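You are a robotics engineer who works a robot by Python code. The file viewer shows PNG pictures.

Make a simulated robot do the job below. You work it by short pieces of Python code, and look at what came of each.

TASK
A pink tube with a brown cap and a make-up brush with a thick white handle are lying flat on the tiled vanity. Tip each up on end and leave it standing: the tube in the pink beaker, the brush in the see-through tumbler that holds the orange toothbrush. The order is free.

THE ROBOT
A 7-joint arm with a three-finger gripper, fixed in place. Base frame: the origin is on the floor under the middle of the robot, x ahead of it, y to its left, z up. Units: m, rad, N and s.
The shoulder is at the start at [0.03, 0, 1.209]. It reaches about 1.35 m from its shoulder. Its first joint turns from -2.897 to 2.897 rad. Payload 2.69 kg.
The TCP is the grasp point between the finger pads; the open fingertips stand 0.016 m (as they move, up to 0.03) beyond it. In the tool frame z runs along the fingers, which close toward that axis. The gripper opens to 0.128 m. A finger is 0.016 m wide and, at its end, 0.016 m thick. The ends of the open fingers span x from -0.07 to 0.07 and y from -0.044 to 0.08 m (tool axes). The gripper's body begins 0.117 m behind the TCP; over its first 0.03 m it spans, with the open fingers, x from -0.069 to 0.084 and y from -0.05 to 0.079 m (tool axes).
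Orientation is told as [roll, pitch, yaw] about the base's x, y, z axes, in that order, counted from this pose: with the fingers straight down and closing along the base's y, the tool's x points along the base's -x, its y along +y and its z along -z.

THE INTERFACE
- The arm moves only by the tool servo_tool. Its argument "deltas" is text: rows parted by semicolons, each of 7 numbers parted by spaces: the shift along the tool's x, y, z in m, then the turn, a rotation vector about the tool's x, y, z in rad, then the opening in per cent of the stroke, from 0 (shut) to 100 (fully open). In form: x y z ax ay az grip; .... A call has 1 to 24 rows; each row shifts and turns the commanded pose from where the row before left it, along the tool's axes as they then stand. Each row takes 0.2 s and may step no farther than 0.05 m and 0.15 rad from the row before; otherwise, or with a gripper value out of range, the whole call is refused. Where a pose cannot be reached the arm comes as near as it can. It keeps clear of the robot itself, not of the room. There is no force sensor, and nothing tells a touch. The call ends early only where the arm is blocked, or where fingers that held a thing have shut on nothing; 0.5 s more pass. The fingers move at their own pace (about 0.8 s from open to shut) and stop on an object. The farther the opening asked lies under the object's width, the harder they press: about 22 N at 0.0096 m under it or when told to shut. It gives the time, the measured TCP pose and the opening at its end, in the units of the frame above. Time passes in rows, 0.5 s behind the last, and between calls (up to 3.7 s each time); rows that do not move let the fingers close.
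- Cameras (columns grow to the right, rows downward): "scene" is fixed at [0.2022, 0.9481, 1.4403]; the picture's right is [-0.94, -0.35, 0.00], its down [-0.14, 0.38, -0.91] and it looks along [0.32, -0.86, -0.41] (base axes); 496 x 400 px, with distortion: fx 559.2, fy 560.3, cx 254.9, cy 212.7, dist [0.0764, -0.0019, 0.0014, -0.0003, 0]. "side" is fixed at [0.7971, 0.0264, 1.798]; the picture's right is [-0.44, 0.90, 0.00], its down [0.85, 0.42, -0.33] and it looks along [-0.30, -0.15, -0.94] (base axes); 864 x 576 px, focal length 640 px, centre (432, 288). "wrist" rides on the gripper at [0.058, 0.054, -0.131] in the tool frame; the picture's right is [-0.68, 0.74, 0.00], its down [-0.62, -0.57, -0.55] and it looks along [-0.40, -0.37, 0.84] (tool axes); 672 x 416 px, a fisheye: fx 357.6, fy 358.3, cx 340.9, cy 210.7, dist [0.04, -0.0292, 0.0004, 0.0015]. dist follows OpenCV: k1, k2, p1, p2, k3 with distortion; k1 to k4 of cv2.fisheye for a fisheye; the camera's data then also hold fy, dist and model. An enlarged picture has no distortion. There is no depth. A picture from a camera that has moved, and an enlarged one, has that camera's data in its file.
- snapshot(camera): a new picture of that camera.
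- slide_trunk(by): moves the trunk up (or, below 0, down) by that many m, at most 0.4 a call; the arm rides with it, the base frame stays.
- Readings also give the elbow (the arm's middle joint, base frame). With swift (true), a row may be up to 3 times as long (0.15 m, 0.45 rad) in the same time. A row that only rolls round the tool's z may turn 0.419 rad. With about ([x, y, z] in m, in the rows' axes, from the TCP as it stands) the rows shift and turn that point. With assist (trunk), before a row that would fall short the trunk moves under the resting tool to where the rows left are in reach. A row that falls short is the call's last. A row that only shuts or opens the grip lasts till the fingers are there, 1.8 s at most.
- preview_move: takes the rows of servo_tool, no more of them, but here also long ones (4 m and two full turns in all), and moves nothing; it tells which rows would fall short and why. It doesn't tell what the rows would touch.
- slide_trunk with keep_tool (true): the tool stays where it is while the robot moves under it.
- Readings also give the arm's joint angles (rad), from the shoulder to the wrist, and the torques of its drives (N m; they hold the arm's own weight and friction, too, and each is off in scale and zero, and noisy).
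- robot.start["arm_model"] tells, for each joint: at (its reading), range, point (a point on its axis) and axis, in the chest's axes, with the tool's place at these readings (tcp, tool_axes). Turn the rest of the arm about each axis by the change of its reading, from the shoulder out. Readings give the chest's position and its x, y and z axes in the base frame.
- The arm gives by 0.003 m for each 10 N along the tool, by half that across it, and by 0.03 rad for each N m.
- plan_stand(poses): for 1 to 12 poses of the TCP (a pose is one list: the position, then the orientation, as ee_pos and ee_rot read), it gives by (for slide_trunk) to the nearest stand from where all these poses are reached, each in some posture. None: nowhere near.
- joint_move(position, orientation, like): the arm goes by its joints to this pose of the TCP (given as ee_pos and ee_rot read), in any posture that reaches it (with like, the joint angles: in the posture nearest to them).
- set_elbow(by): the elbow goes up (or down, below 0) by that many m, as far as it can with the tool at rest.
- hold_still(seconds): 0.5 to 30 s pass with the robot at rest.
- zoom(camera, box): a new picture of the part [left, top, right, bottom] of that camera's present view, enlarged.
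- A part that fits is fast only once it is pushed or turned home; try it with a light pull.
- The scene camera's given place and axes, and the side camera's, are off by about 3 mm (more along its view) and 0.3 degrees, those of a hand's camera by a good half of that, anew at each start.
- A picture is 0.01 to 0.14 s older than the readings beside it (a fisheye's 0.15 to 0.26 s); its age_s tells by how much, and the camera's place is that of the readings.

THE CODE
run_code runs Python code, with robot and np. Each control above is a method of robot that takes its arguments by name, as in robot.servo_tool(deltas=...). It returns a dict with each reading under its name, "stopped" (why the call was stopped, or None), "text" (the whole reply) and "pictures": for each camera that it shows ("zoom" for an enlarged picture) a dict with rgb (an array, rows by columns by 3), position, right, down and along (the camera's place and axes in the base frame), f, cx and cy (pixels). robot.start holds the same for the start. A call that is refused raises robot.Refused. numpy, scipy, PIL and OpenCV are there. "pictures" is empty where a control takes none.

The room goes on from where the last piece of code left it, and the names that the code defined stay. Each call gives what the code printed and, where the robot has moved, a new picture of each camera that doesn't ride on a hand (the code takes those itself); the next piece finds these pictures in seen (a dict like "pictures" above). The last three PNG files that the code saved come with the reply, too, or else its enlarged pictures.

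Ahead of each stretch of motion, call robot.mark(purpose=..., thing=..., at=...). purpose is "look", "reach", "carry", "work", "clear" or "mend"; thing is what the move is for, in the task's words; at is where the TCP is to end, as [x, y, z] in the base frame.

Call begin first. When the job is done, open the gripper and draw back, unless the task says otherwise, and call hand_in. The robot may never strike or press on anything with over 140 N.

Request:
begin()

```text
The code runs in /workdir/runs/start0.
time: 0.0
ee_pos: [0.3786, -0.453, 1.0732]
ee_rot: [-0.001, 0.001, -0.001]
opening: 0.1279
joint angles: [0.916, -0.024, 0.62, 1.777, 0.0, 0.77, -0.916]
joint torques: [-1.56, -24.41, -25.39, -20.09, -0.38, -0.17, -0.45]
elbow: [0.1405, -0.1434, 1.6891]
trunk travel left (down, up): [-0.156, 0.194]
chest position: [0.0006, -0.0004, 1.2099]
chest axes: [[1.0, 0.0001, 0.0], [-0.0001, 1.0, 0.0], [0.0, 0.0, 1.0]]
at 0 s; pictures: scene, side
```

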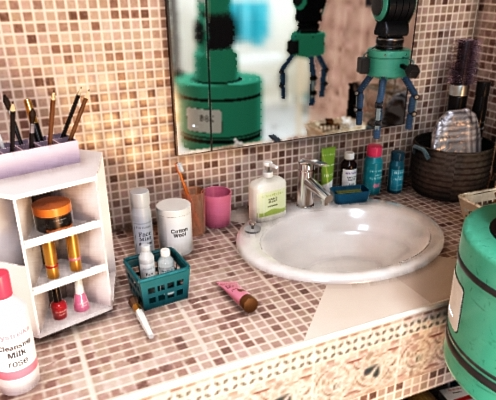

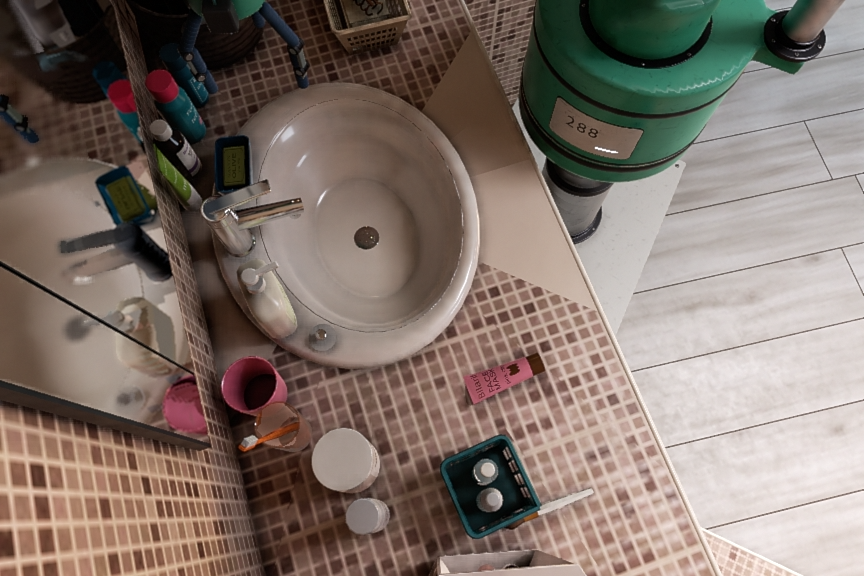

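```python
import json
from PIL import Image
s=robot.start
for k,v in s.items():
    if k!='pictures': print(k,v)
for k,p in s['pictures'].items():
    print(k,{a:b for a,b in p.items() if a!='rgb'})
z1=robot.zoom(camera='side',box=[440,320,584,416])
z2=robot.zoom(camera='side',box=[430,420,610,550])
z3=robot.zoom(camera='side',box=[200,340,380,470])
print(z1['text'])
for z in (z1,z2,z3):
    print({a:(b if a!='rgb' else b.shape) for a,b in z['pictures']['zoom'].items()})
```

```text
stopped None
text time: 0.0
ee_pos: [0.3786, -0.453, 1.0732]
ee_rot: [-0.001, 0.001, -0.001]
opening: 0.1279
joint angles: [0.916, -0.024, 0.62, 1.777, 0.0, 0.77, -0.916]
joint torques: [-1.56, -24.41, -25.39, -20.09, -0.38, -0.17, -0.45]
elbow: [0.1405, -0.1434, 1.6891]
trunk travel left (down, up): [-0.156, 0.194]
chest position: [0.0006, -0.0004, 1.2099]
chest axes: [[1.0, 0.0001, 0.0], [-0.0001, 1.0, 0.0], [0.0, 0.0, 1.0]]
time 0.0
ee_pos [0.3786, -0.453, 1.0732]
ee_rot [-0.001, 0.001, -0.001]
opening 0.1279
joint angles [0.916, -0.024, 0.62, 1.777, 0.0, 0.77, -0.916]
joint torques [-1.56, -24.41, -25.39, -20.09, -0.38, -0.17, -0.45]
elbow [0.1405, -0.1434, 1.6891]
trunk travel left (down, up) [-0.156, 0.194]
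chest position [0.0006, -0.0004, 1.2099]
chest axes [[1.0, 0.0001, 0.0], [-0.0001, 1.0, 0.0], [0.0, 0.0, 1.0]]
arm_model {'at': [0.91595, -0.02391, 0.61977, 1.77622, 0.0, 0.76952, -0.91595], 'range': [[-2.86234, 2.86234], [-1.46608, 2.05949], [-0.45379, 1.65806], [0.03491, 2.56563], [-2.86234, 2.86234], [-2.00713, 2.00713], [-3.00197, 3.00197]], 'point': [[0.0299, 0.0, -0.1777], [0.0299, 0.0001, 0.0003], [0.0259, 0.0053, 0.2758], [0.1428, -0.147, 0.4786], [0.2315, -0.2624, 0.393], [0.3781, -0.4534, 0.1445], [0.3781, -0.4534, 0.0745]], 'axis': [[0.0, 0.0, -1.0], [0.7931, 0.609, 0.0], [0.7931, 0.609, 0.0], [0.7931, 0.609, 0.0], [0.4237, -0.5518, -0.7183], [0.7931, 0.6091, 0.0], [0.0, 0.0, -1.0]], 'slides': [False, False, False, False, False, False, False], 'tcp': [0.3781, -0.4534, -0.1355], 'tool_axes': [[-1.0, 0.0, 0.0], [0.0, 1.0, 0.0], [0.0, 0.0, -1.0]]}
scene {'position': array([0.2022, 0.9481, 1.4403]), 'right': array([-0.9383, -0.3459,  0.    ]), 'down': array([-0.141 ,  0.3825, -0.9131]), 'along': array([ 0.3158, -0.8568, -0.4077]), 'f': 559.2, 'cx': 254.9, 'cy': 212.7, 'fy': 560.3, 'dist': array([ 0.0764, -0.0019,  0.0014, -0.0003,  0.    ]), 'model': 'radial', 'age_s': 0.045}
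wrist {'position': array([ 0.3213, -0.3986,  1.2029]), 'right': array([6.753e-01, 7.375e-01, 6.000e-04]), 'down': array([ 0.6165, -0.565 ,  0.5485]), 'along': array([ 0.4048, -0.37  , -0.8362]), 'f': 357.6, 'cx': 340.9, 'cy': 210.7, 'fy': 358.3, 'dist': array([ 0.04  , -0.0292,  0.0004,  0.0015]), 'model': 'fisheye', 'age_s': 0.232}
side {'position': array([0.7971, 0.0264, 1.798 ]), 'right': array([-0.4417,  0.8971,  0.    ]), 'down': array([ 0.8471,  0.4171, -0.3293]), 'along': array([-0.2954, -0.1455, -0.9442]), 'f': 639.6, 'cx': 432.0, 'cy': 288.0, 'age_s': 0.017}
6.00 times; it has an f, cx and cy of its own
{'position': array([0.7971, 0.0264, 1.798 ]), 'right': array([-0.4417,  0.8971,  0.    ]), 'down': array([ 0.8471,  0.4171, -0.3293]), 'along': array([-0.2954, -0.1455, -0.9442]), 'f': 3837.9, 'cx': -48.0, 'cy': -192.0, 'age_s': 0.017, 'rgb': (576, 864, 3)}
{'position': array([0.7971, 0.0264, 1.798 ]), 'right': array([-0.4417,  0.8971,  0.    ]), 'down': array([ 0.8471,  0.4171, -0.3293]), 'along': array([-0.2954, -0.1455, -0.9442]), 'f': 2834.1, 'cx': 42.1, 'cy': -584.9, 'age_s': 0.017, 'rgb': (576, 864, 3)}
{'position': array([0.7971, 0.0264, 1.798 ]), 'right': array([-0.4417,  0.8971,  0.    ]), 'down': array([ 0.8471,  0.4171, -0.3293]), 'along': array([-0.2954, -0.1455, -0.9442]), 'f': 2834.1, 'cx': 1061.2, 'cy': -230.4, 'age_s': 0.017, 'rgb': (576, 864, 3)}
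at 0 s; pictures: 002_zoom.png, 003_zoom.png, 004_zoom.png
```

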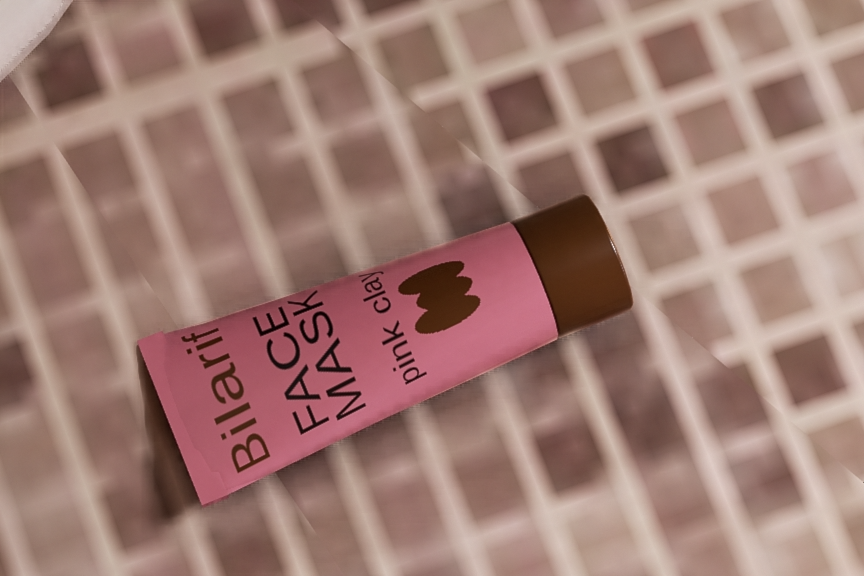

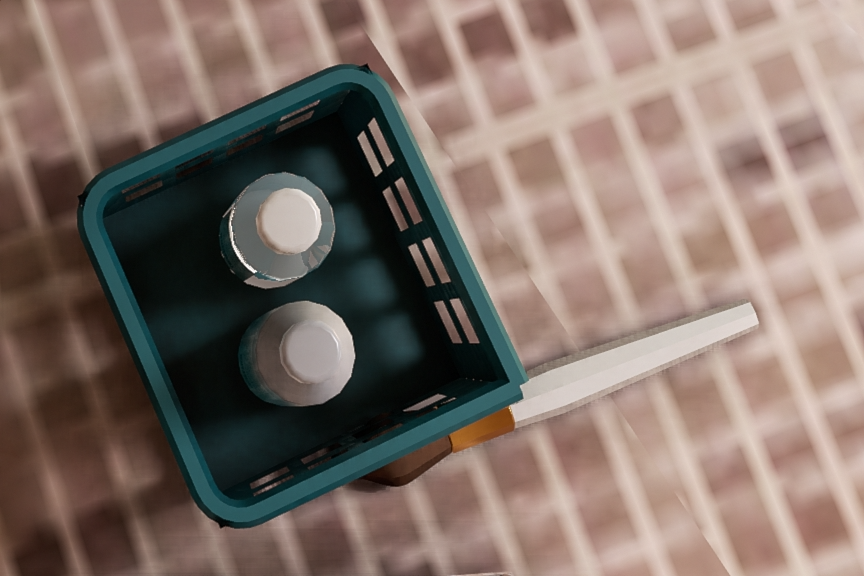

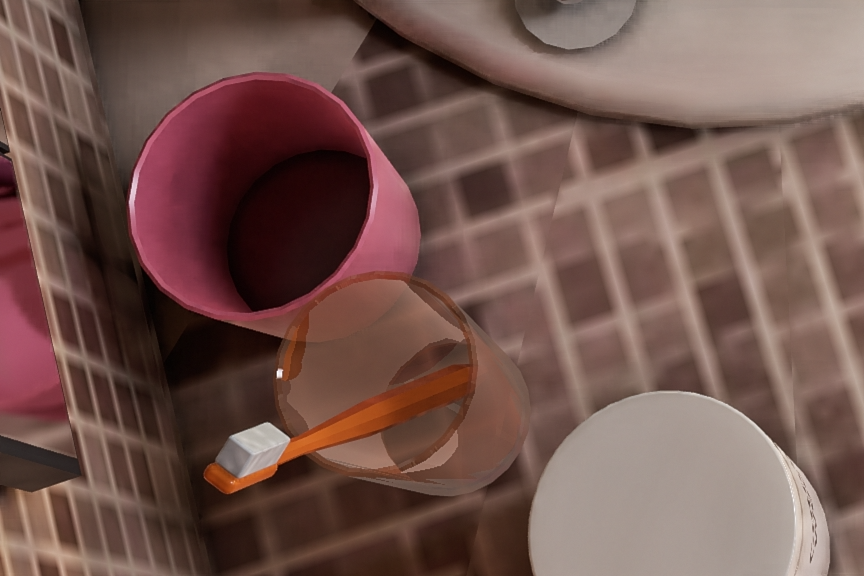

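```python
z4=robot.zoom(camera='scene',box=[195,260,278,327])
z5=robot.zoom(camera='scene',box=[105,255,215,345])
z6=robot.zoom(camera='scene',box=[150,155,260,245])
for z in (z4,z5,z6):
    print(z['text'],{a:(b if a!='rgb' else b.shape) for a,b in z['pictures']['zoom'].items()})
```

```text
5.93 times; it has an f, cx and cy of its own {'position': array([0.2022, 0.9481, 1.4403]), 'right': array([-0.9383, -0.3459,  0.    ]), 'down': array([-0.141 ,  0.3825, -0.9131]), 'along': array([ 0.3158, -0.8568, -0.4077]), 'f': 3315.8, 'cx': 357.0, 'cy': -279.5, 'age_s': 0.045, 'rgb': (394, 496, 3)}
4.41 times; it has an f, cx and cy of its own {'position': array([0.2022, 0.9481, 1.4403]), 'right': array([-0.9383, -0.3459,  0.    ]), 'down': array([-0.141 ,  0.3825, -0.9131]), 'along': array([ 0.3158, -0.8568, -0.4077]), 'f': 2467.1, 'cx': 664.0, 'cy': -185.0, 'age_s': 0.045, 'rgb': (394, 496, 3)}
4.39 times; it has an f, cx and cy of its own {'position': array([0.2022, 0.9481, 1.4403]), 'right': array([-0.9383, -0.3459,  0.    ]), 'down': array([-0.141 ,  0.3825, -0.9131]), 'along': array([ 0.3158, -0.8568, -0.4077]), 'f': 2455.4, 'cx': 466.4, 'cy': 252.5, 'age_s': 0.045, 'rgb': (394, 496, 3)}
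at 0 s; pictures: 005_zoom.png, 006_zoom.png, 007_zoom.png
```

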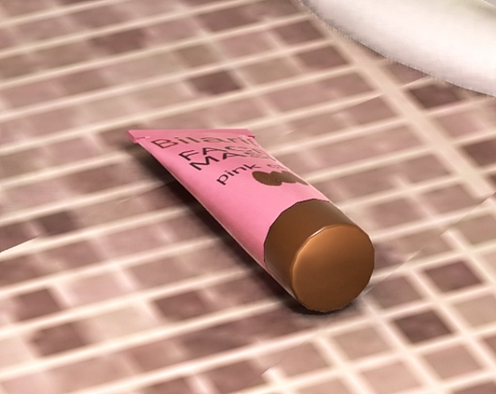

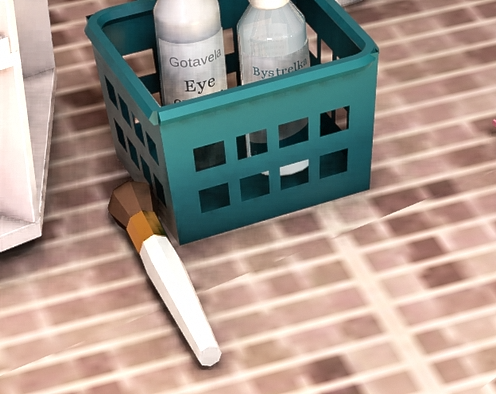

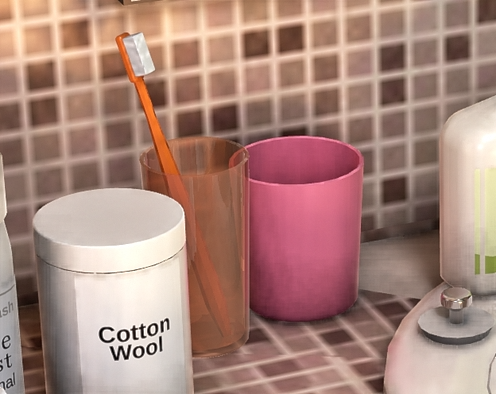

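```python
import cv2
def P(z): return z['pictures']['zoom']
def ray(p,uv):
    u,v=uv
    fy=p.get('fy',p['f'])
    if 'dist' in p and p.get('model')=='fisheye':
        K=np.array([[p['f'],0,p['cx']],[0,fy,p['cy']],[0,0,1]])
        x,y=cv2.fisheye.undistortPoints(np.array([[[u,v]]],float),K,np.array(p['dist'],float))[0,0]
    elif 'dist' in p:
        K=np.array([[p['f'],0,p['cx']],[0,fy,p['cy']],[0,0,1]])
        x,y=cv2.undistortPoints(np.array([[[u,v]]],float),K,np.array(p['dist'],float))[0,0]
    else:
        x,y=(u-p['cx'])/p['f'],(v-p['cy'])/fy
    d=np.array(p['along'])+x*np.array(p['right'])+y*np.array(p['down'])
    return np.array(p['position'],float),d/np.linalg.norm(d)
def tri(*obs):
    A=np.zeros((3,3));b=np.zeros(3);R=[]
    for p,uv in obs:
        o,d=ray(p,uv);M=np.eye(3)-np.outer(d,d);A+=M;b+=M@o;R.append((o,M))
    x=np.linalg.solve(A,b)
    return x,[round(float(np.linalg.norm(M@(x-o))),4) for o,M in R]
def onz(p,uv,z):
    o,d=ray(p,uv);return o+d*(z-o[2])/d[2]
def proj(p,X):
    X=np.atleast_2d(X)-np.array(p['position'])
    c=np.stack([X@np.array(p['right']),X@np.array(p['down']),X@np.array(p['along'])],1)
    fy=p.get('fy',p['f']);K=np.array([[p['f'],0,p['cx']],[0,fy,p['cy']],[0,0,1]])
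    if p.get('model')=='fisheye':
        return cv2.fisheye.projectPoints(c[None],np.zeros(3),np.zeros(3),K,np.array(p['dist'],float))[0][0]
    return cv2.projectPoints(c,np.zeros(3),np.zeros(3),K,np.array(p.get('dist',np.zeros(5)),float))[0][:,0]
np.set_printoptions(precision=4,suppress=True)
SC=s['pictures']['scene'];SD=s['pictures']['side']
print('tube crimp A',tri((P(z1),(203,505)),(P(z4),(128,131))))
print('tube crimp B',tri((P(z1),(138,342)),(P(z4),(252,131))))
print('cap end centre',tri((P(z1),(610,250)),(P(z4),(333,268))))
print('brush end',tri((P(z2),(755,314)),(P(z5),(209,356))))
print('brush ferrule/handle',tri((P(z2),(512,412)),(P(z5),(154,243))))
print('basket corners',tri((P(z2),(527,388)),(P(z5),(158,117))),tri((P(z2),(368,68)),(P(z5),(378,51))),tri((P(z2),(222,526)),(P(z5),(87,19))))
print('beaker rim c',tri((P(z3),(253,196)),(P(z6),(300,160))))
print('tumbler rim c',tri((P(z3),(376,374)),(P(z6),(195,157))))
print('toothbrush top',tri((P(z3),(215,482)),(P(z6),(122,35))))
print('cotton top',tri((P(z3),(665,535)),(P(z6),(109,216))))
Image.fromarray(s['pictures']['wrist']['rgb']).save('w.png')
Image.fromarray(SC['rgb']).resize((1488,1200),Image.LANCZOS).save('sc.png')
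Image.fromarray(SD['rgb']).resize((1728,1152),Image.LANCZOS).save('sd.png')
```

```text
tube crimp A (array([0.6322, 0.016 , 0.8228]), [0.0008, 0.0008])
tube crimp B (array([ 0.5988, -0.0174,  0.8107]), [0.0001, 0.0001])
cap end centre (array([0.5285, 0.0825, 0.8299]), [0.0012, 0.0012])
brush end (array([0.6689, 0.2247, 0.8203]), [0.0004, 0.0004])
brush ferrule/handle (array([0.7318, 0.1642, 0.8229]), [0.0003, 0.0003])
basket corners (array([0.7278, 0.157 , 0.8842]), [0.0, 0.0]) (array([0.6623, 0.0746, 0.8861]), [0.0002, 0.0002]) (array([0.8049, 0.0905, 0.8837]), [0.0005, 0.0005])
beaker rim c (array([ 0.7592, -0.2796,  0.8997]), [0.0001, 0.0001])
tumbler rim c (array([ 0.791 , -0.2087,  0.9241]), [0.0009, 0.0009])
toothbrush top (array([ 0.8369, -0.2162,  0.9888]), [0.001, 0.001])
cotton top (array([ 0.7928, -0.1069,  0.9282]), [0.0002, 0.0002])
at 0 s; pictures: w.png, sc.png, sd.png
```

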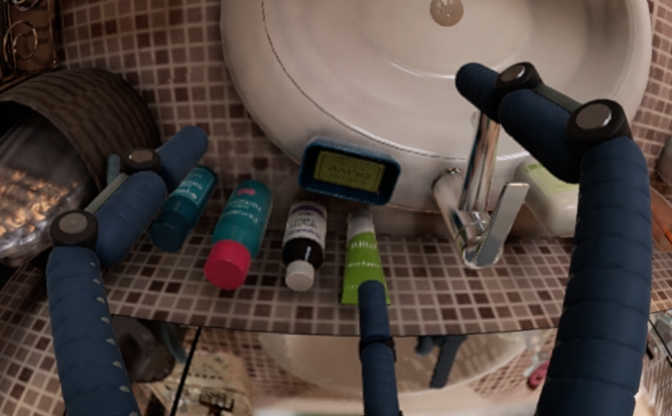

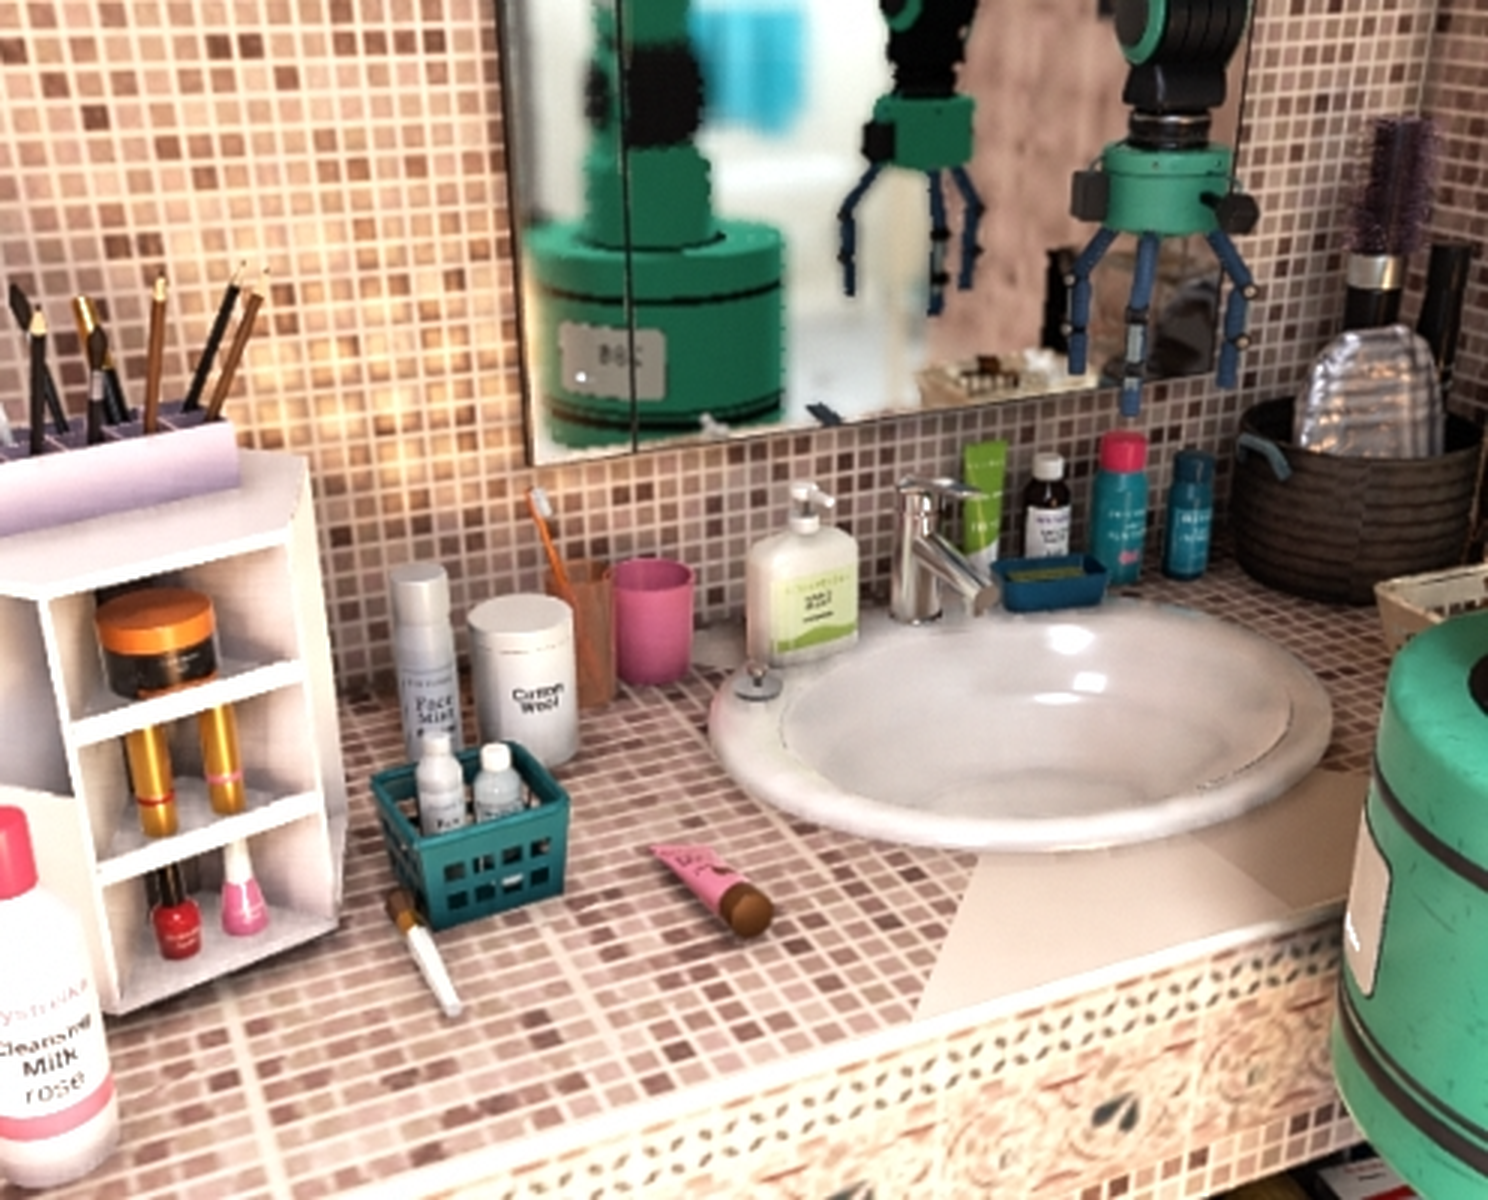

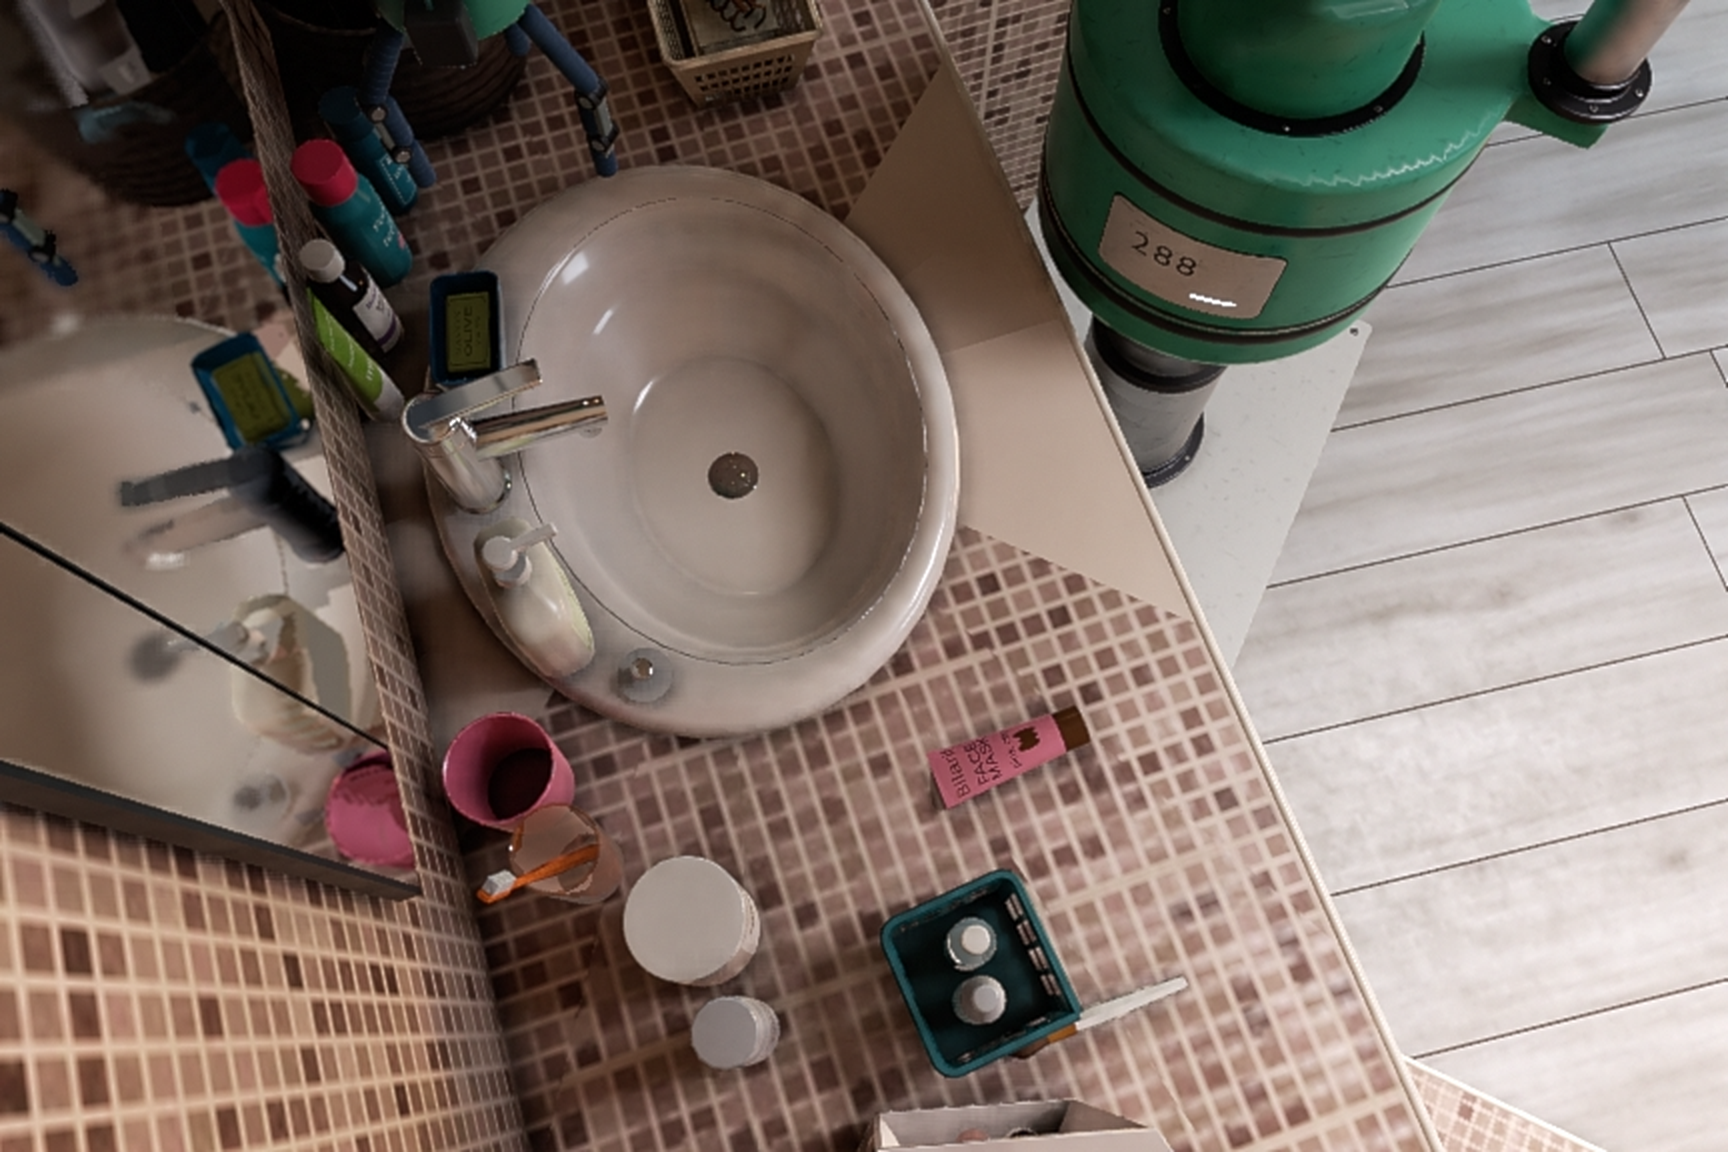

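```python
z7=robot.zoom(camera='scene',box=[330,0,450,150])
z8=robot.zoom(camera='side',box=[120,370,280,480])
z9=robot.zoom(camera='scene',box=[140,110,240,190])
```

```text
at 0 s; pictures: 008_zoom.png, 009_zoom.png, 010_zoom.png
```

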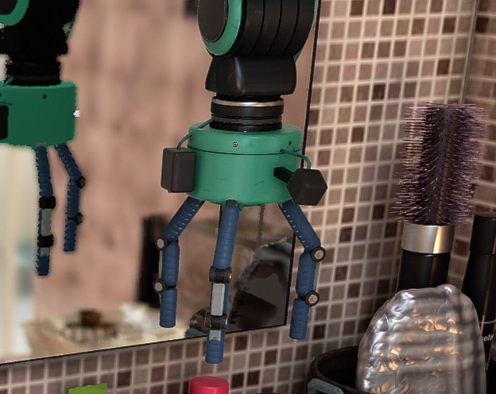

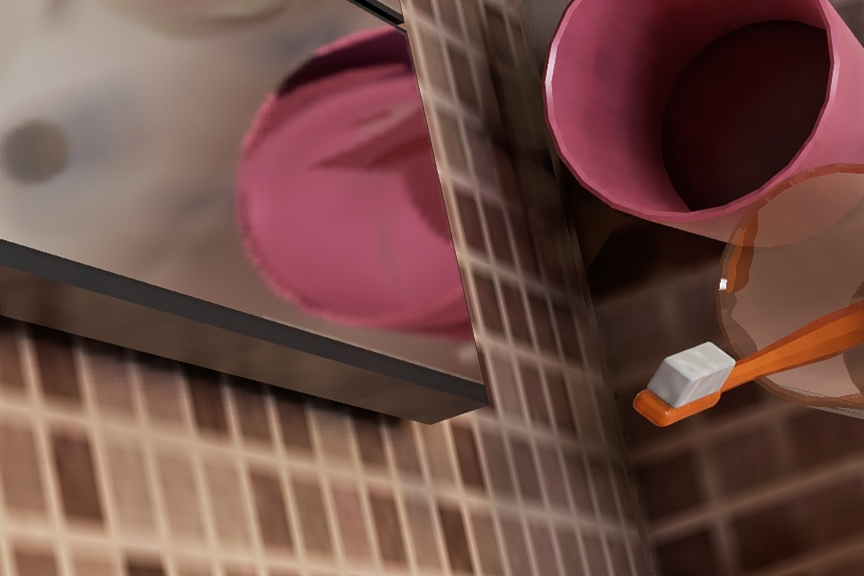

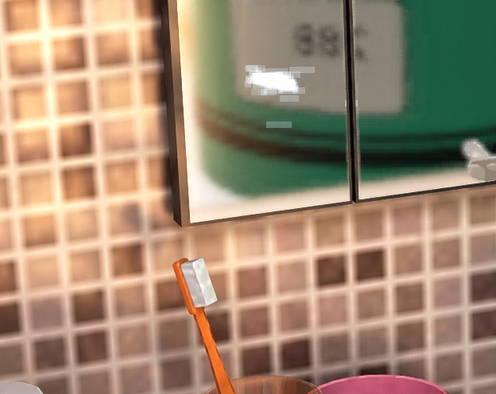

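```python
z10=robot.zoom(camera='side',box=[400,440,604,576])
z11=robot.zoom(camera='scene',box=[0,130,200,350])
z12=robot.zoom(camera='side',box=[160,0,330,110])
```

```text
at 0 s; pictures: 011_zoom.png, 012_zoom.png, 013_zoom.png
```

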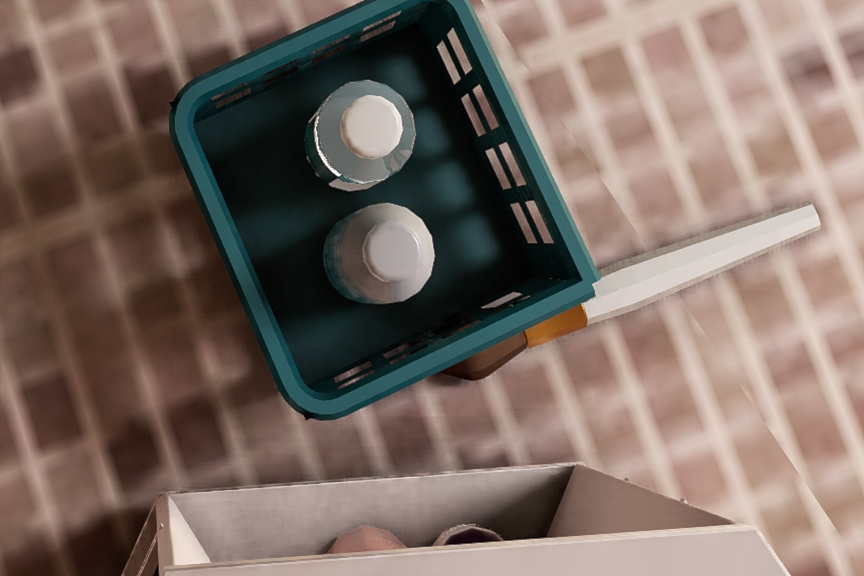

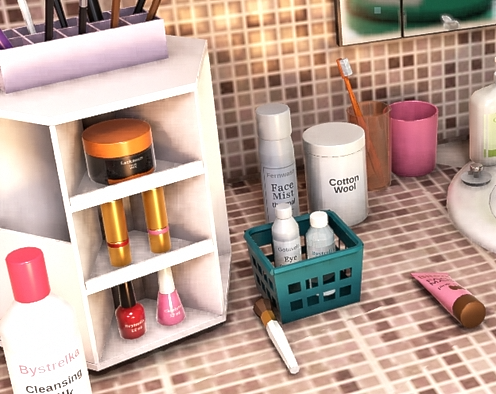

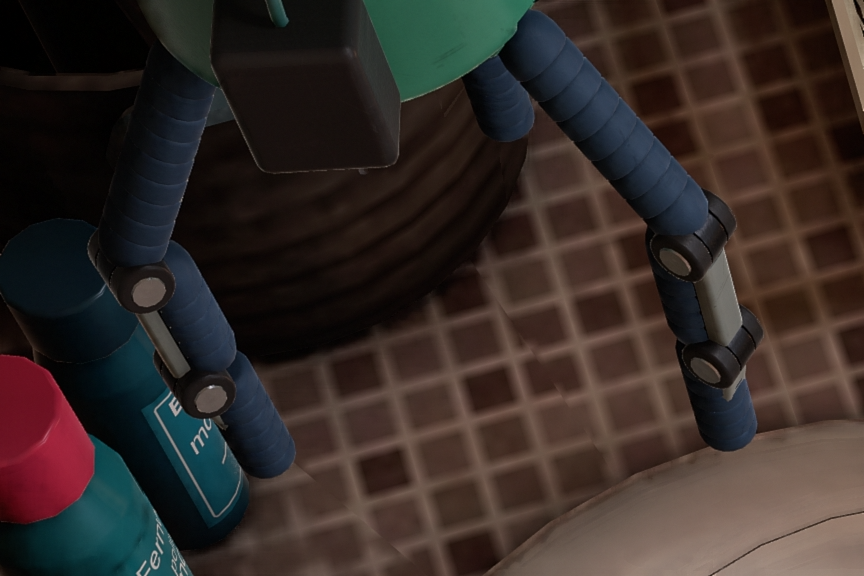

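```python
print('mirror corner front',tri((P(z8),(488,404)),(P(z9),(182,226))))
print('mirror corner back',tri((P(z8),(430,424)),(P(z9),(174,218))))
print('mirror seam',tri((P(z8),(405,27)),(P(z9),(355,203))))
print('tip +y',tri((P(z12),(729,432)),(P(z7),(214,360))))
print('tip -x',tri((P(z12),(270,459)),(P(z7),(167,324))))
print('knuckle1 +y',tri((P(z12),(722,345)),(P(z7),(218,321))),'kn2',tri((P(z12),(694,236)),(P(z7),(221,276))))
print('organiser base corner',tri((P(z10),(580,463)),(P(z11),(226,314))))
print('organiser far',onz(P(z10),(160,492),0.83), 'top', tri((P(z10),(757,527)),(P(z11),(197,84))))
print('soap top',tri((SD,(250,277)),(SC,(268,162))), 'mist top',tri((SD,(363,516)),(SC,(139,191))),'plug',tri((SD,(321,334)),(SC,(253,222))))
print('bottles',tri((P(z10),(396,251)),(P(z11),(284,207))),tri((P(z10),(373,126)),(P(z11),(319,214))))
def ortho(p,x0,x1,y0,y1,z,res=0.0005):
    xs=np.arange(x0,x1,res);ys=np.arange(y0,y1,res)
    X,Y=np.meshgrid(xs,ys);W=np.stack([X.ravel(),Y.ravel(),np.full(X.size,z)],1)
    uv=proj(p,W).reshape(len(ys),len(xs),2).astype(np.float32)
    return cv2.remap(p['rgb'],uv[...,0],uv[...,1],cv2.INTER_LINEAR)
def zoom_at(cam,X,half):
    p=SC if cam=='scene' else SD
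    u,v=proj(p,X)[0];H,W=p['rgb'].shape[:2];hv=half*H/W
    u=np.clip(u,half,W-half);v=np.clip(v,hv,H-hv)
    return P(robot.zoom(camera=cam,box=[int(round(u-half)),int(round(v-hv)),int(round(u+half)),int(round(v+hv))]))
for c in [(0.61,0.13),(0.66,-0.08),(0.5,0.02),(0.62,0.2)]:
    a=zoom_at('scene',[*c,0.812],45);b=zoom_at('side',[*c,0.812],72)
    for z in (0.806,0.812,0.818):
        A=ortho(a,c[0]-.035,c[0]+.035,c[1]-.035,c[1]+.035,z).mean(2).astype(np.float32)
        B=ortho(b,c[0]-.05,c[0]+.05,c[1]-.05,c[1]+.05,z).mean(2).astype(np.float32)
        r=cv2.matchTemplate(B,A,cv2.TM_CCOEFF_NORMED);i=np.unravel_index(r.argmax(),r.shape)
        print(c,z,round(float(r.max()),2),(i[1]-30)*.5,(i[0]-30)*.5)
print('front edge',onz(SD,(465,0),.812),onz(SD,(719,575),.812))
print('wall foot',onz(P(z8),(654,570),.812),onz(P(z8),(585,270),.812))
Image.fromarray(ortho(SD,0.35,1.0,-0.45,0.3,0.812,0.001)[::-1]).save('o.png')
```

```text
mirror corner front (array([ 0.8516, -0.2482,  0.9956]), [0.0013, 0.0013])
mirror corner back (array([ 0.8613, -0.2578,  0.9958]), [0.0012, 0.0012])
mirror seam (array([ 0.785 , -0.3148,  0.9953]), [0.0013, 0.0013])
tip +y (array([ 0.3785, -0.3776,  1.0561]), [0.0013, 0.0013])
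tip -x (array([ 0.4412, -0.4843,  1.0567]), [0.0014, 0.0014])
knuckle1 +y (array([ 0.3773, -0.3722,  1.0938]), [0.0014, 0.0014]) kn2 (array([ 0.3776, -0.3709,  1.135 ]), [0.0021, 0.0021])
organiser base corner (array([0.7775, 0.18  , 0.8345]), [0.0002, 0.0002])
organiser far [0.847  0.0599 0.83  ] top (array([0.7775, 0.1813, 1.0987]), [0.0001, 0.0001])
soap top (array([ 0.6369, -0.3292,  0.979 ]), [0.0007, 0.0007]) mist top (array([ 0.84  , -0.0452,  0.9783]), [0.0013, 0.0013]) plug (array([ 0.6435, -0.2386,  0.85  ]), [0.0011, 0.0011])
bottles (array([0.7492, 0.0915, 0.9262]), [0.0002, 0.0002]) (array([0.7178, 0.0707, 0.9129]), [0.0004, 0.0004])
(0.61, 0.13) 0.806 0.98 -6.0 7.0
(0.61, 0.13) 0.812 0.98 -1.0 -1.5
(0.61, 0.13) 0.818 0.98 4.0 -10.0
(0.66, -0.08) 0.806 0.99 -6.0 6.0
(0.66, -0.08) 0.812 0.99 -1.0 -3.5
(0.66, -0.08) 0.818 0.99 4.5 -12.5
(0.5, 0.02) 0.806 0.96 -6.5 7.0
(0.5, 0.02) 0.812 0.96 -2.0 -1.5
(0.5, 0.02) 0.818 0.93 2.5 -10.5
(0.62, 0.2) 0.806 0.92 -6.0 7.5
(0.62, 0.2) 0.812 0.92 -1.0 -1.0
(0.62, 0.2) 0.818 0.92 4.0 -9.0
front edge [-0.0696 -0.3292  0.812 ] [0.6946 0.4275 0.812 ]
wall foot [ 0.8806 -0.245   0.812 ] [ 0.818  -0.3073  0.812 ]
at 0 s; pictures: o.png
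```

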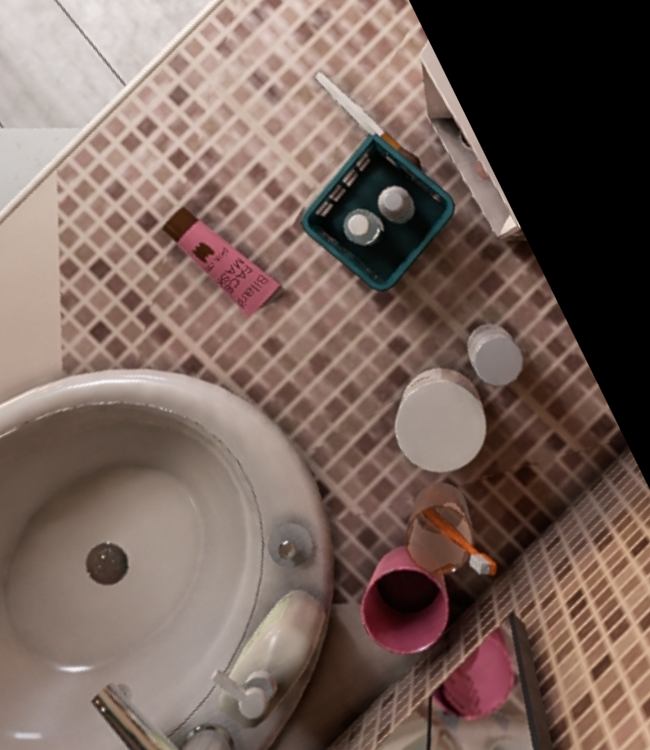

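```python
from scipy.spatial.transform import Rotation as Rot, Slerp
from scipy.optimize import least_squares
AM=s['arm_model'];R0=np.diag([-1.,1,-1])
U=np.array([.7071,.7071,0]);N=np.array([-.7071,.7071,0]);Z=np.array([0,0,1.])
def un(X): X=np.array(X);return np.array([X@U,X@N,X[2]])
def W(u,n,z): return u*U+n*N+z*Z
def Rof(e): return Rot.from_euler('xyz',e).as_matrix()@R0
def eof(R): return Rot.from_matrix(R@R0.T).as_euler('xyz')
def rot(ax,deg): ax=np.array(ax,float);return Rot.from_rotvec(ax/np.linalg.norm(ax)*np.radians(deg)).as_matrix()
def fk(q,chest=np.array([0.0006,-0.0004,1.2099])):
    R=np.eye(3);t=np.zeros(3);pts=[];axs=[]
    for i in range(7):
        a=np.array(AM['axis'][i]);p=np.array(AM['point'][i])
        pts.append(R@p+t+chest);axs.append(R@a)
        Ri=Rot.from_rotvec(a/np.linalg.norm(a)*(q[i]-AM['at'][i])).as_matrix()
        t=R@(p-Ri@p)+t;R=R@Ri
    return R@np.array(AM['tcp'])+t+chest,R@np.array(AM['tool_axes']).T,np.array(pts),np.array(axs)
def ik(p,R,q):
    q=np.array(q,float)
    for it in range(60):
        x,Rx,pts,axs=fk(q);e=np.r_[p-x,Rot.from_matrix(R@Rx.T).as_rotvec()]
        if np.linalg.norm(e)<1e-5:break
        J=np.vstack([np.cross(axs,x-pts).T,axs.T]);q+=J.T@np.linalg.solve(J@J.T+1e-4*np.eye(6),e)
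    return q
def track(poses,q,n=15):
    for (a,Ra),(b,Rb) in zip(poses[:-1],poses[1:]):
        sl=Slerp([0,1],Rot.from_matrix([Ra,Rb]))
        for t in np.linspace(0,1,n): q=ik(a+(b-a)*t,sl(t).as_matrix(),q)
        print(b,q.round(2))
    return q
Rv=np.stack([-N,-U,-Z],1);Rv=Rot.from_matrix(Rv).as_matrix()
Rh=Rv@rot([0,1,0],78)
print(Rh)
p0=np.array(s['ee_pos'])
track([(p0,R0),(np.array([.58,.035,.84]),Rv),(np.array([.759,-.28,.95]),Rh),(np.array([.72,.176,.84]),Rv),(np.array([.79,-.21,.96]),Rh)],s['joint angles'])
def fitcirc(obs,c0,r0):
    def f(x): return [np.linalg.norm(onz(p,uv,x[2])[:2]-x[:2])-x[3] for p,uvs in obs for uv in uvs]
    r=least_squares(f,[*c0,r0]);return r.x,np.abs(r.fun).max()
print('beaker rim',fitcirc([(P(z3),[(128,215),(255,72),(378,190),(260,320),(160,121),(343,100),(165,293)]),(P(z6),[(364,158),(300,136),(300,186),(250,146),(250,179)])],[.759,-.28,.9],.04))
print('tumbler rim',fitcirc([(P(z3),[(275,375),(385,271),(477,370),(375,477),(305,303),(452,298)]),(P(z6),[(140,158),(249,155),(195,137),(200,177)])],[.791,-.209,.924],.033))
for nm,p,uvs in [('beaker base',P(z6),[(305,321),(358,298)]),('tumbler base',P(z6),[(205,358),(249,338)]),('beaker base side',P(z3),[(420,240)]),('tumb base side',P(z3),[(529,410),(450,495)])]:
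    print(nm,[onz(p,uv,.8115) for uv in uvs])
wz=robot.zoom(camera='wrist',box=[100,100,240,200])
wz2=robot.zoom(camera='wrist',box=[440,40,620,160])
wz3=robot.zoom(camera='scene',box=[345,85,428,150])
```

```text
[[ 0.147  -0.7071  0.6917]
 [-0.147  -0.7071 -0.6917]
 [ 0.9781  0.     -0.2079]]
[0.58  0.035 0.84 ] [-0.06  0.22  0.84  1.71 -0.    0.38 -2.29]
[ 0.759 -0.28   0.95 ] [ 0.16 -0.28  2.07  0.66 -2.27  0.84 -0.53]
[0.72  0.176 0.84 ] [-0.25  0.34  0.96  1.2  -0.    0.64 -2.11]
[ 0.79 -0.21  0.96] [ 0.03 -0.15  1.86  0.79 -2.16  0.94 -0.53]
beaker rim (array([ 0.7591, -0.2797,  0.8994,  0.0397]), np.float64(0.002134743496966532))
tumbler rim (array([ 0.7907, -0.209 ,  0.9241,  0.031 ]), np.float64(0.0018811435690662646))
beaker base [array([ 0.7444, -0.2471,  0.8115]), array([ 0.7273, -0.2876,  0.8115])]
tumbler base [array([ 0.7785, -0.1824,  0.8115]), array([ 0.7659, -0.2149,  0.8115])]
beaker base side [array([ 0.7429, -0.2494,  0.8115])]
tumb base side [array([ 0.7767, -0.1864,  0.8115]), array([ 0.8131, -0.1963,  0.8115])]
at 0 s; pictures: 022_zoom.png, 023_zoom.png, 024_zoom.png
```

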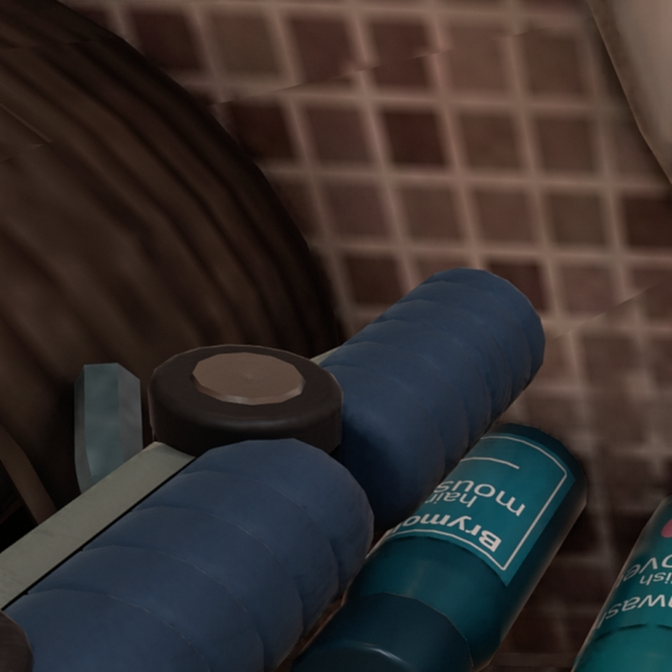

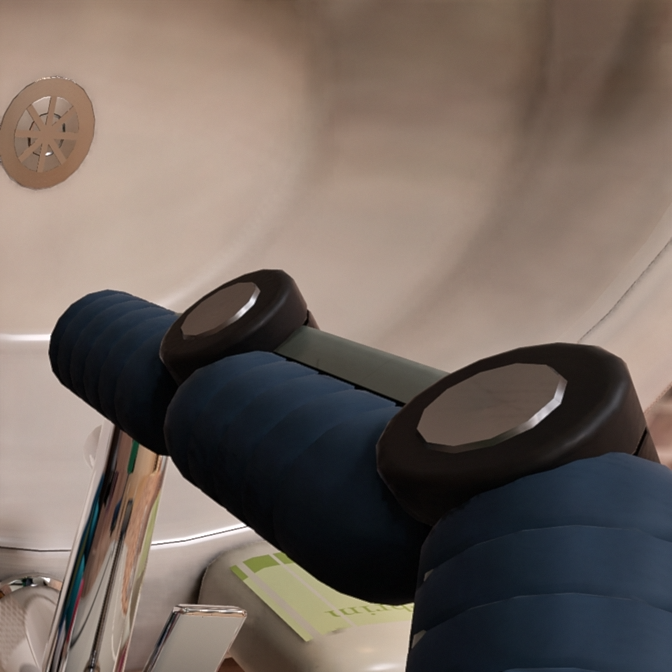

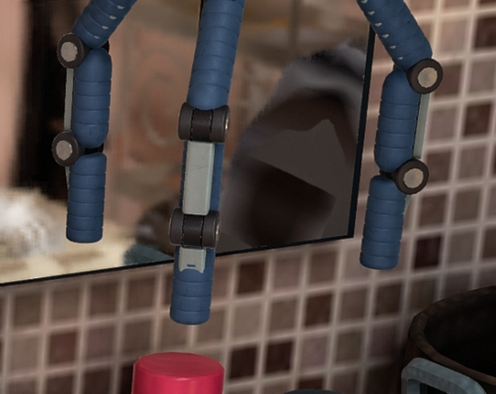

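```python
def tube_rings(x,L=None):
    c=x[:3];az,el,roll,L,r,w=x[3:9]
    a=np.array([np.cos(az)*np.cos(el),np.sin(az)*np.cos(el),np.sin(el)])
    l=np.array([-np.sin(az),np.cos(az),0]);v=np.cross(a,l)
    l2=l*np.cos(roll)+v*np.sin(roll);v2=np.cross(a,l2)
    th=np.linspace(0,2*np.pi,48,endpoint=False)[:,None]
    ring=lambda s_,A,B:c+a*s_+A*np.cos(th)*l2+B*np.sin(th)*v2
    return [ring(0,r-.0015,r-.0015),ring(.0015,r-.0003,r-.0003),ring(.021,r,r),ring(L-.006,w-.001,.001),ring(L,w,.0008)],(a,l2,v2)
def silres(p,pts3,uvs):
    h=cv2.convexHull(proj(p,pts3).astype(np.float32))
    return [cv2.pointPolygonTest(h,(float(u),float(v)),True) for u,v in uvs]
o1=[(512,223),(558,337),(583,195),(633,303),(613,243),(300,292),(400,258),(350,434),(450,386)]
o4=[(375,255),(325,313),(264,265),(200,203),(325,200),(360,293),(363,229),(295,299),(290,173)]
def f(x):
    rs,(a,l2,v2)=tube_rings(x);pts=np.vstack(rs);e=x[:3]+a*x[6]
    A=e+l2*x[8];B=e-l2*x[8]
    return np.r_[silres(P(z1),pts,o1),silres(P(z4),pts+x[9]*U,o4),(proj(P(z1),[A,B])-[(203,505),(138,342)]).ravel(),(proj(P(z4),np.array([A,B,x[:3]])+x[9]*U)-[(128,131),(252,131),(333,268)]).ravel()]
r=least_squares(f,[.5285,.0825,.828,-.76,-.1,.25,.122,.016,.024,0.001],diff_step=1e-3,x_scale=[.001]*3+[.01]*3+[.001]*4)
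TX=r.x;print(TX,np.degrees(TX[3:6]),r.fun.round(1))
def overlay(p,curves,name,col=(0,255,0),k=1):
    im=cv2.resize(p['rgb'],None,fx=k,fy=k,interpolation=cv2.INTER_CUBIC)
    for c in curves:
        uv=(proj(p,np.array(c,float))+.5)*k-.5
        cv2.polylines(im,[np.round(uv*16).astype(np.int32)],True,col,1,cv2.LINE_AA,4)
    Image.fromarray(im).save(name)
overlay(P(z1),tube_rings(TX)[0],'a.png');overlay(P(z4),[c+TX[9]*U for c in tube_rings(TX)[0]],'b.png',k=2)
zb=robot.zoom(camera='scene',box=[105,278,188,345])
overlay(P(zb),[],'c.png',k=2)
for uv in [(750,302),(759,325),(590,348),(604,394),(515,428),(452,452),(400,486),(360,478),(527,372)]:
    print(uv,un(onz(P(z2),uv,.822)))
print('org top',[un(onz(P(z11),uv,1.0987)) for uv in [(197,84),(207,40),(52,125),(0,122)]])
print('bottle',un(onz(SC,(8,390),.8115)))
```

```text
[ 0.5273  0.0821  0.8292 -0.7588 -0.105   0.2671  0.1214  0.0154  0.0239
  0.0019] [-43.4762  -6.0156  15.3009] [ 2.5  2.4 -2.4 -2.3  1.7  2.3  1.   1.2  3.  -1.1 -2.4  0.9 -0.5  1.2
  0.3 -3.  -2.3  3.1 -1.1 -1.6  0.6  0.2  0.7  0.2 -4.   2.4  2.2  2.2]
(750, 302) [ 0.6274 -0.3145  0.822 ]
(759, 325) [ 0.635  -0.3146  0.822 ]
(590, 348) [ 0.6238 -0.3698  0.822 ]
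(604, 394) [ 0.6384 -0.3709  0.822 ]
(515, 428) [ 0.6388 -0.4022  0.822 ]
(452, 452) [ 0.639  -0.4243  0.822 ]
(400, 486) [ 0.6432 -0.4439  0.822 ]
(360, 478) [ 0.6368 -0.4552  0.822 ]
(527, 372) [ 0.6241 -0.3921  0.822 ]
org top [array([ 0.678 , -0.4216,  1.0987]), array([ 0.6425, -0.5569,  1.0987]), array([ 0.8125, -0.3704,  1.0987]), array([ 0.8537, -0.3969,  1.0987])]
bottle [ 0.8701 -0.2888  0.8115]
at 0 s; pictures: a.png, b.png, c.png
```

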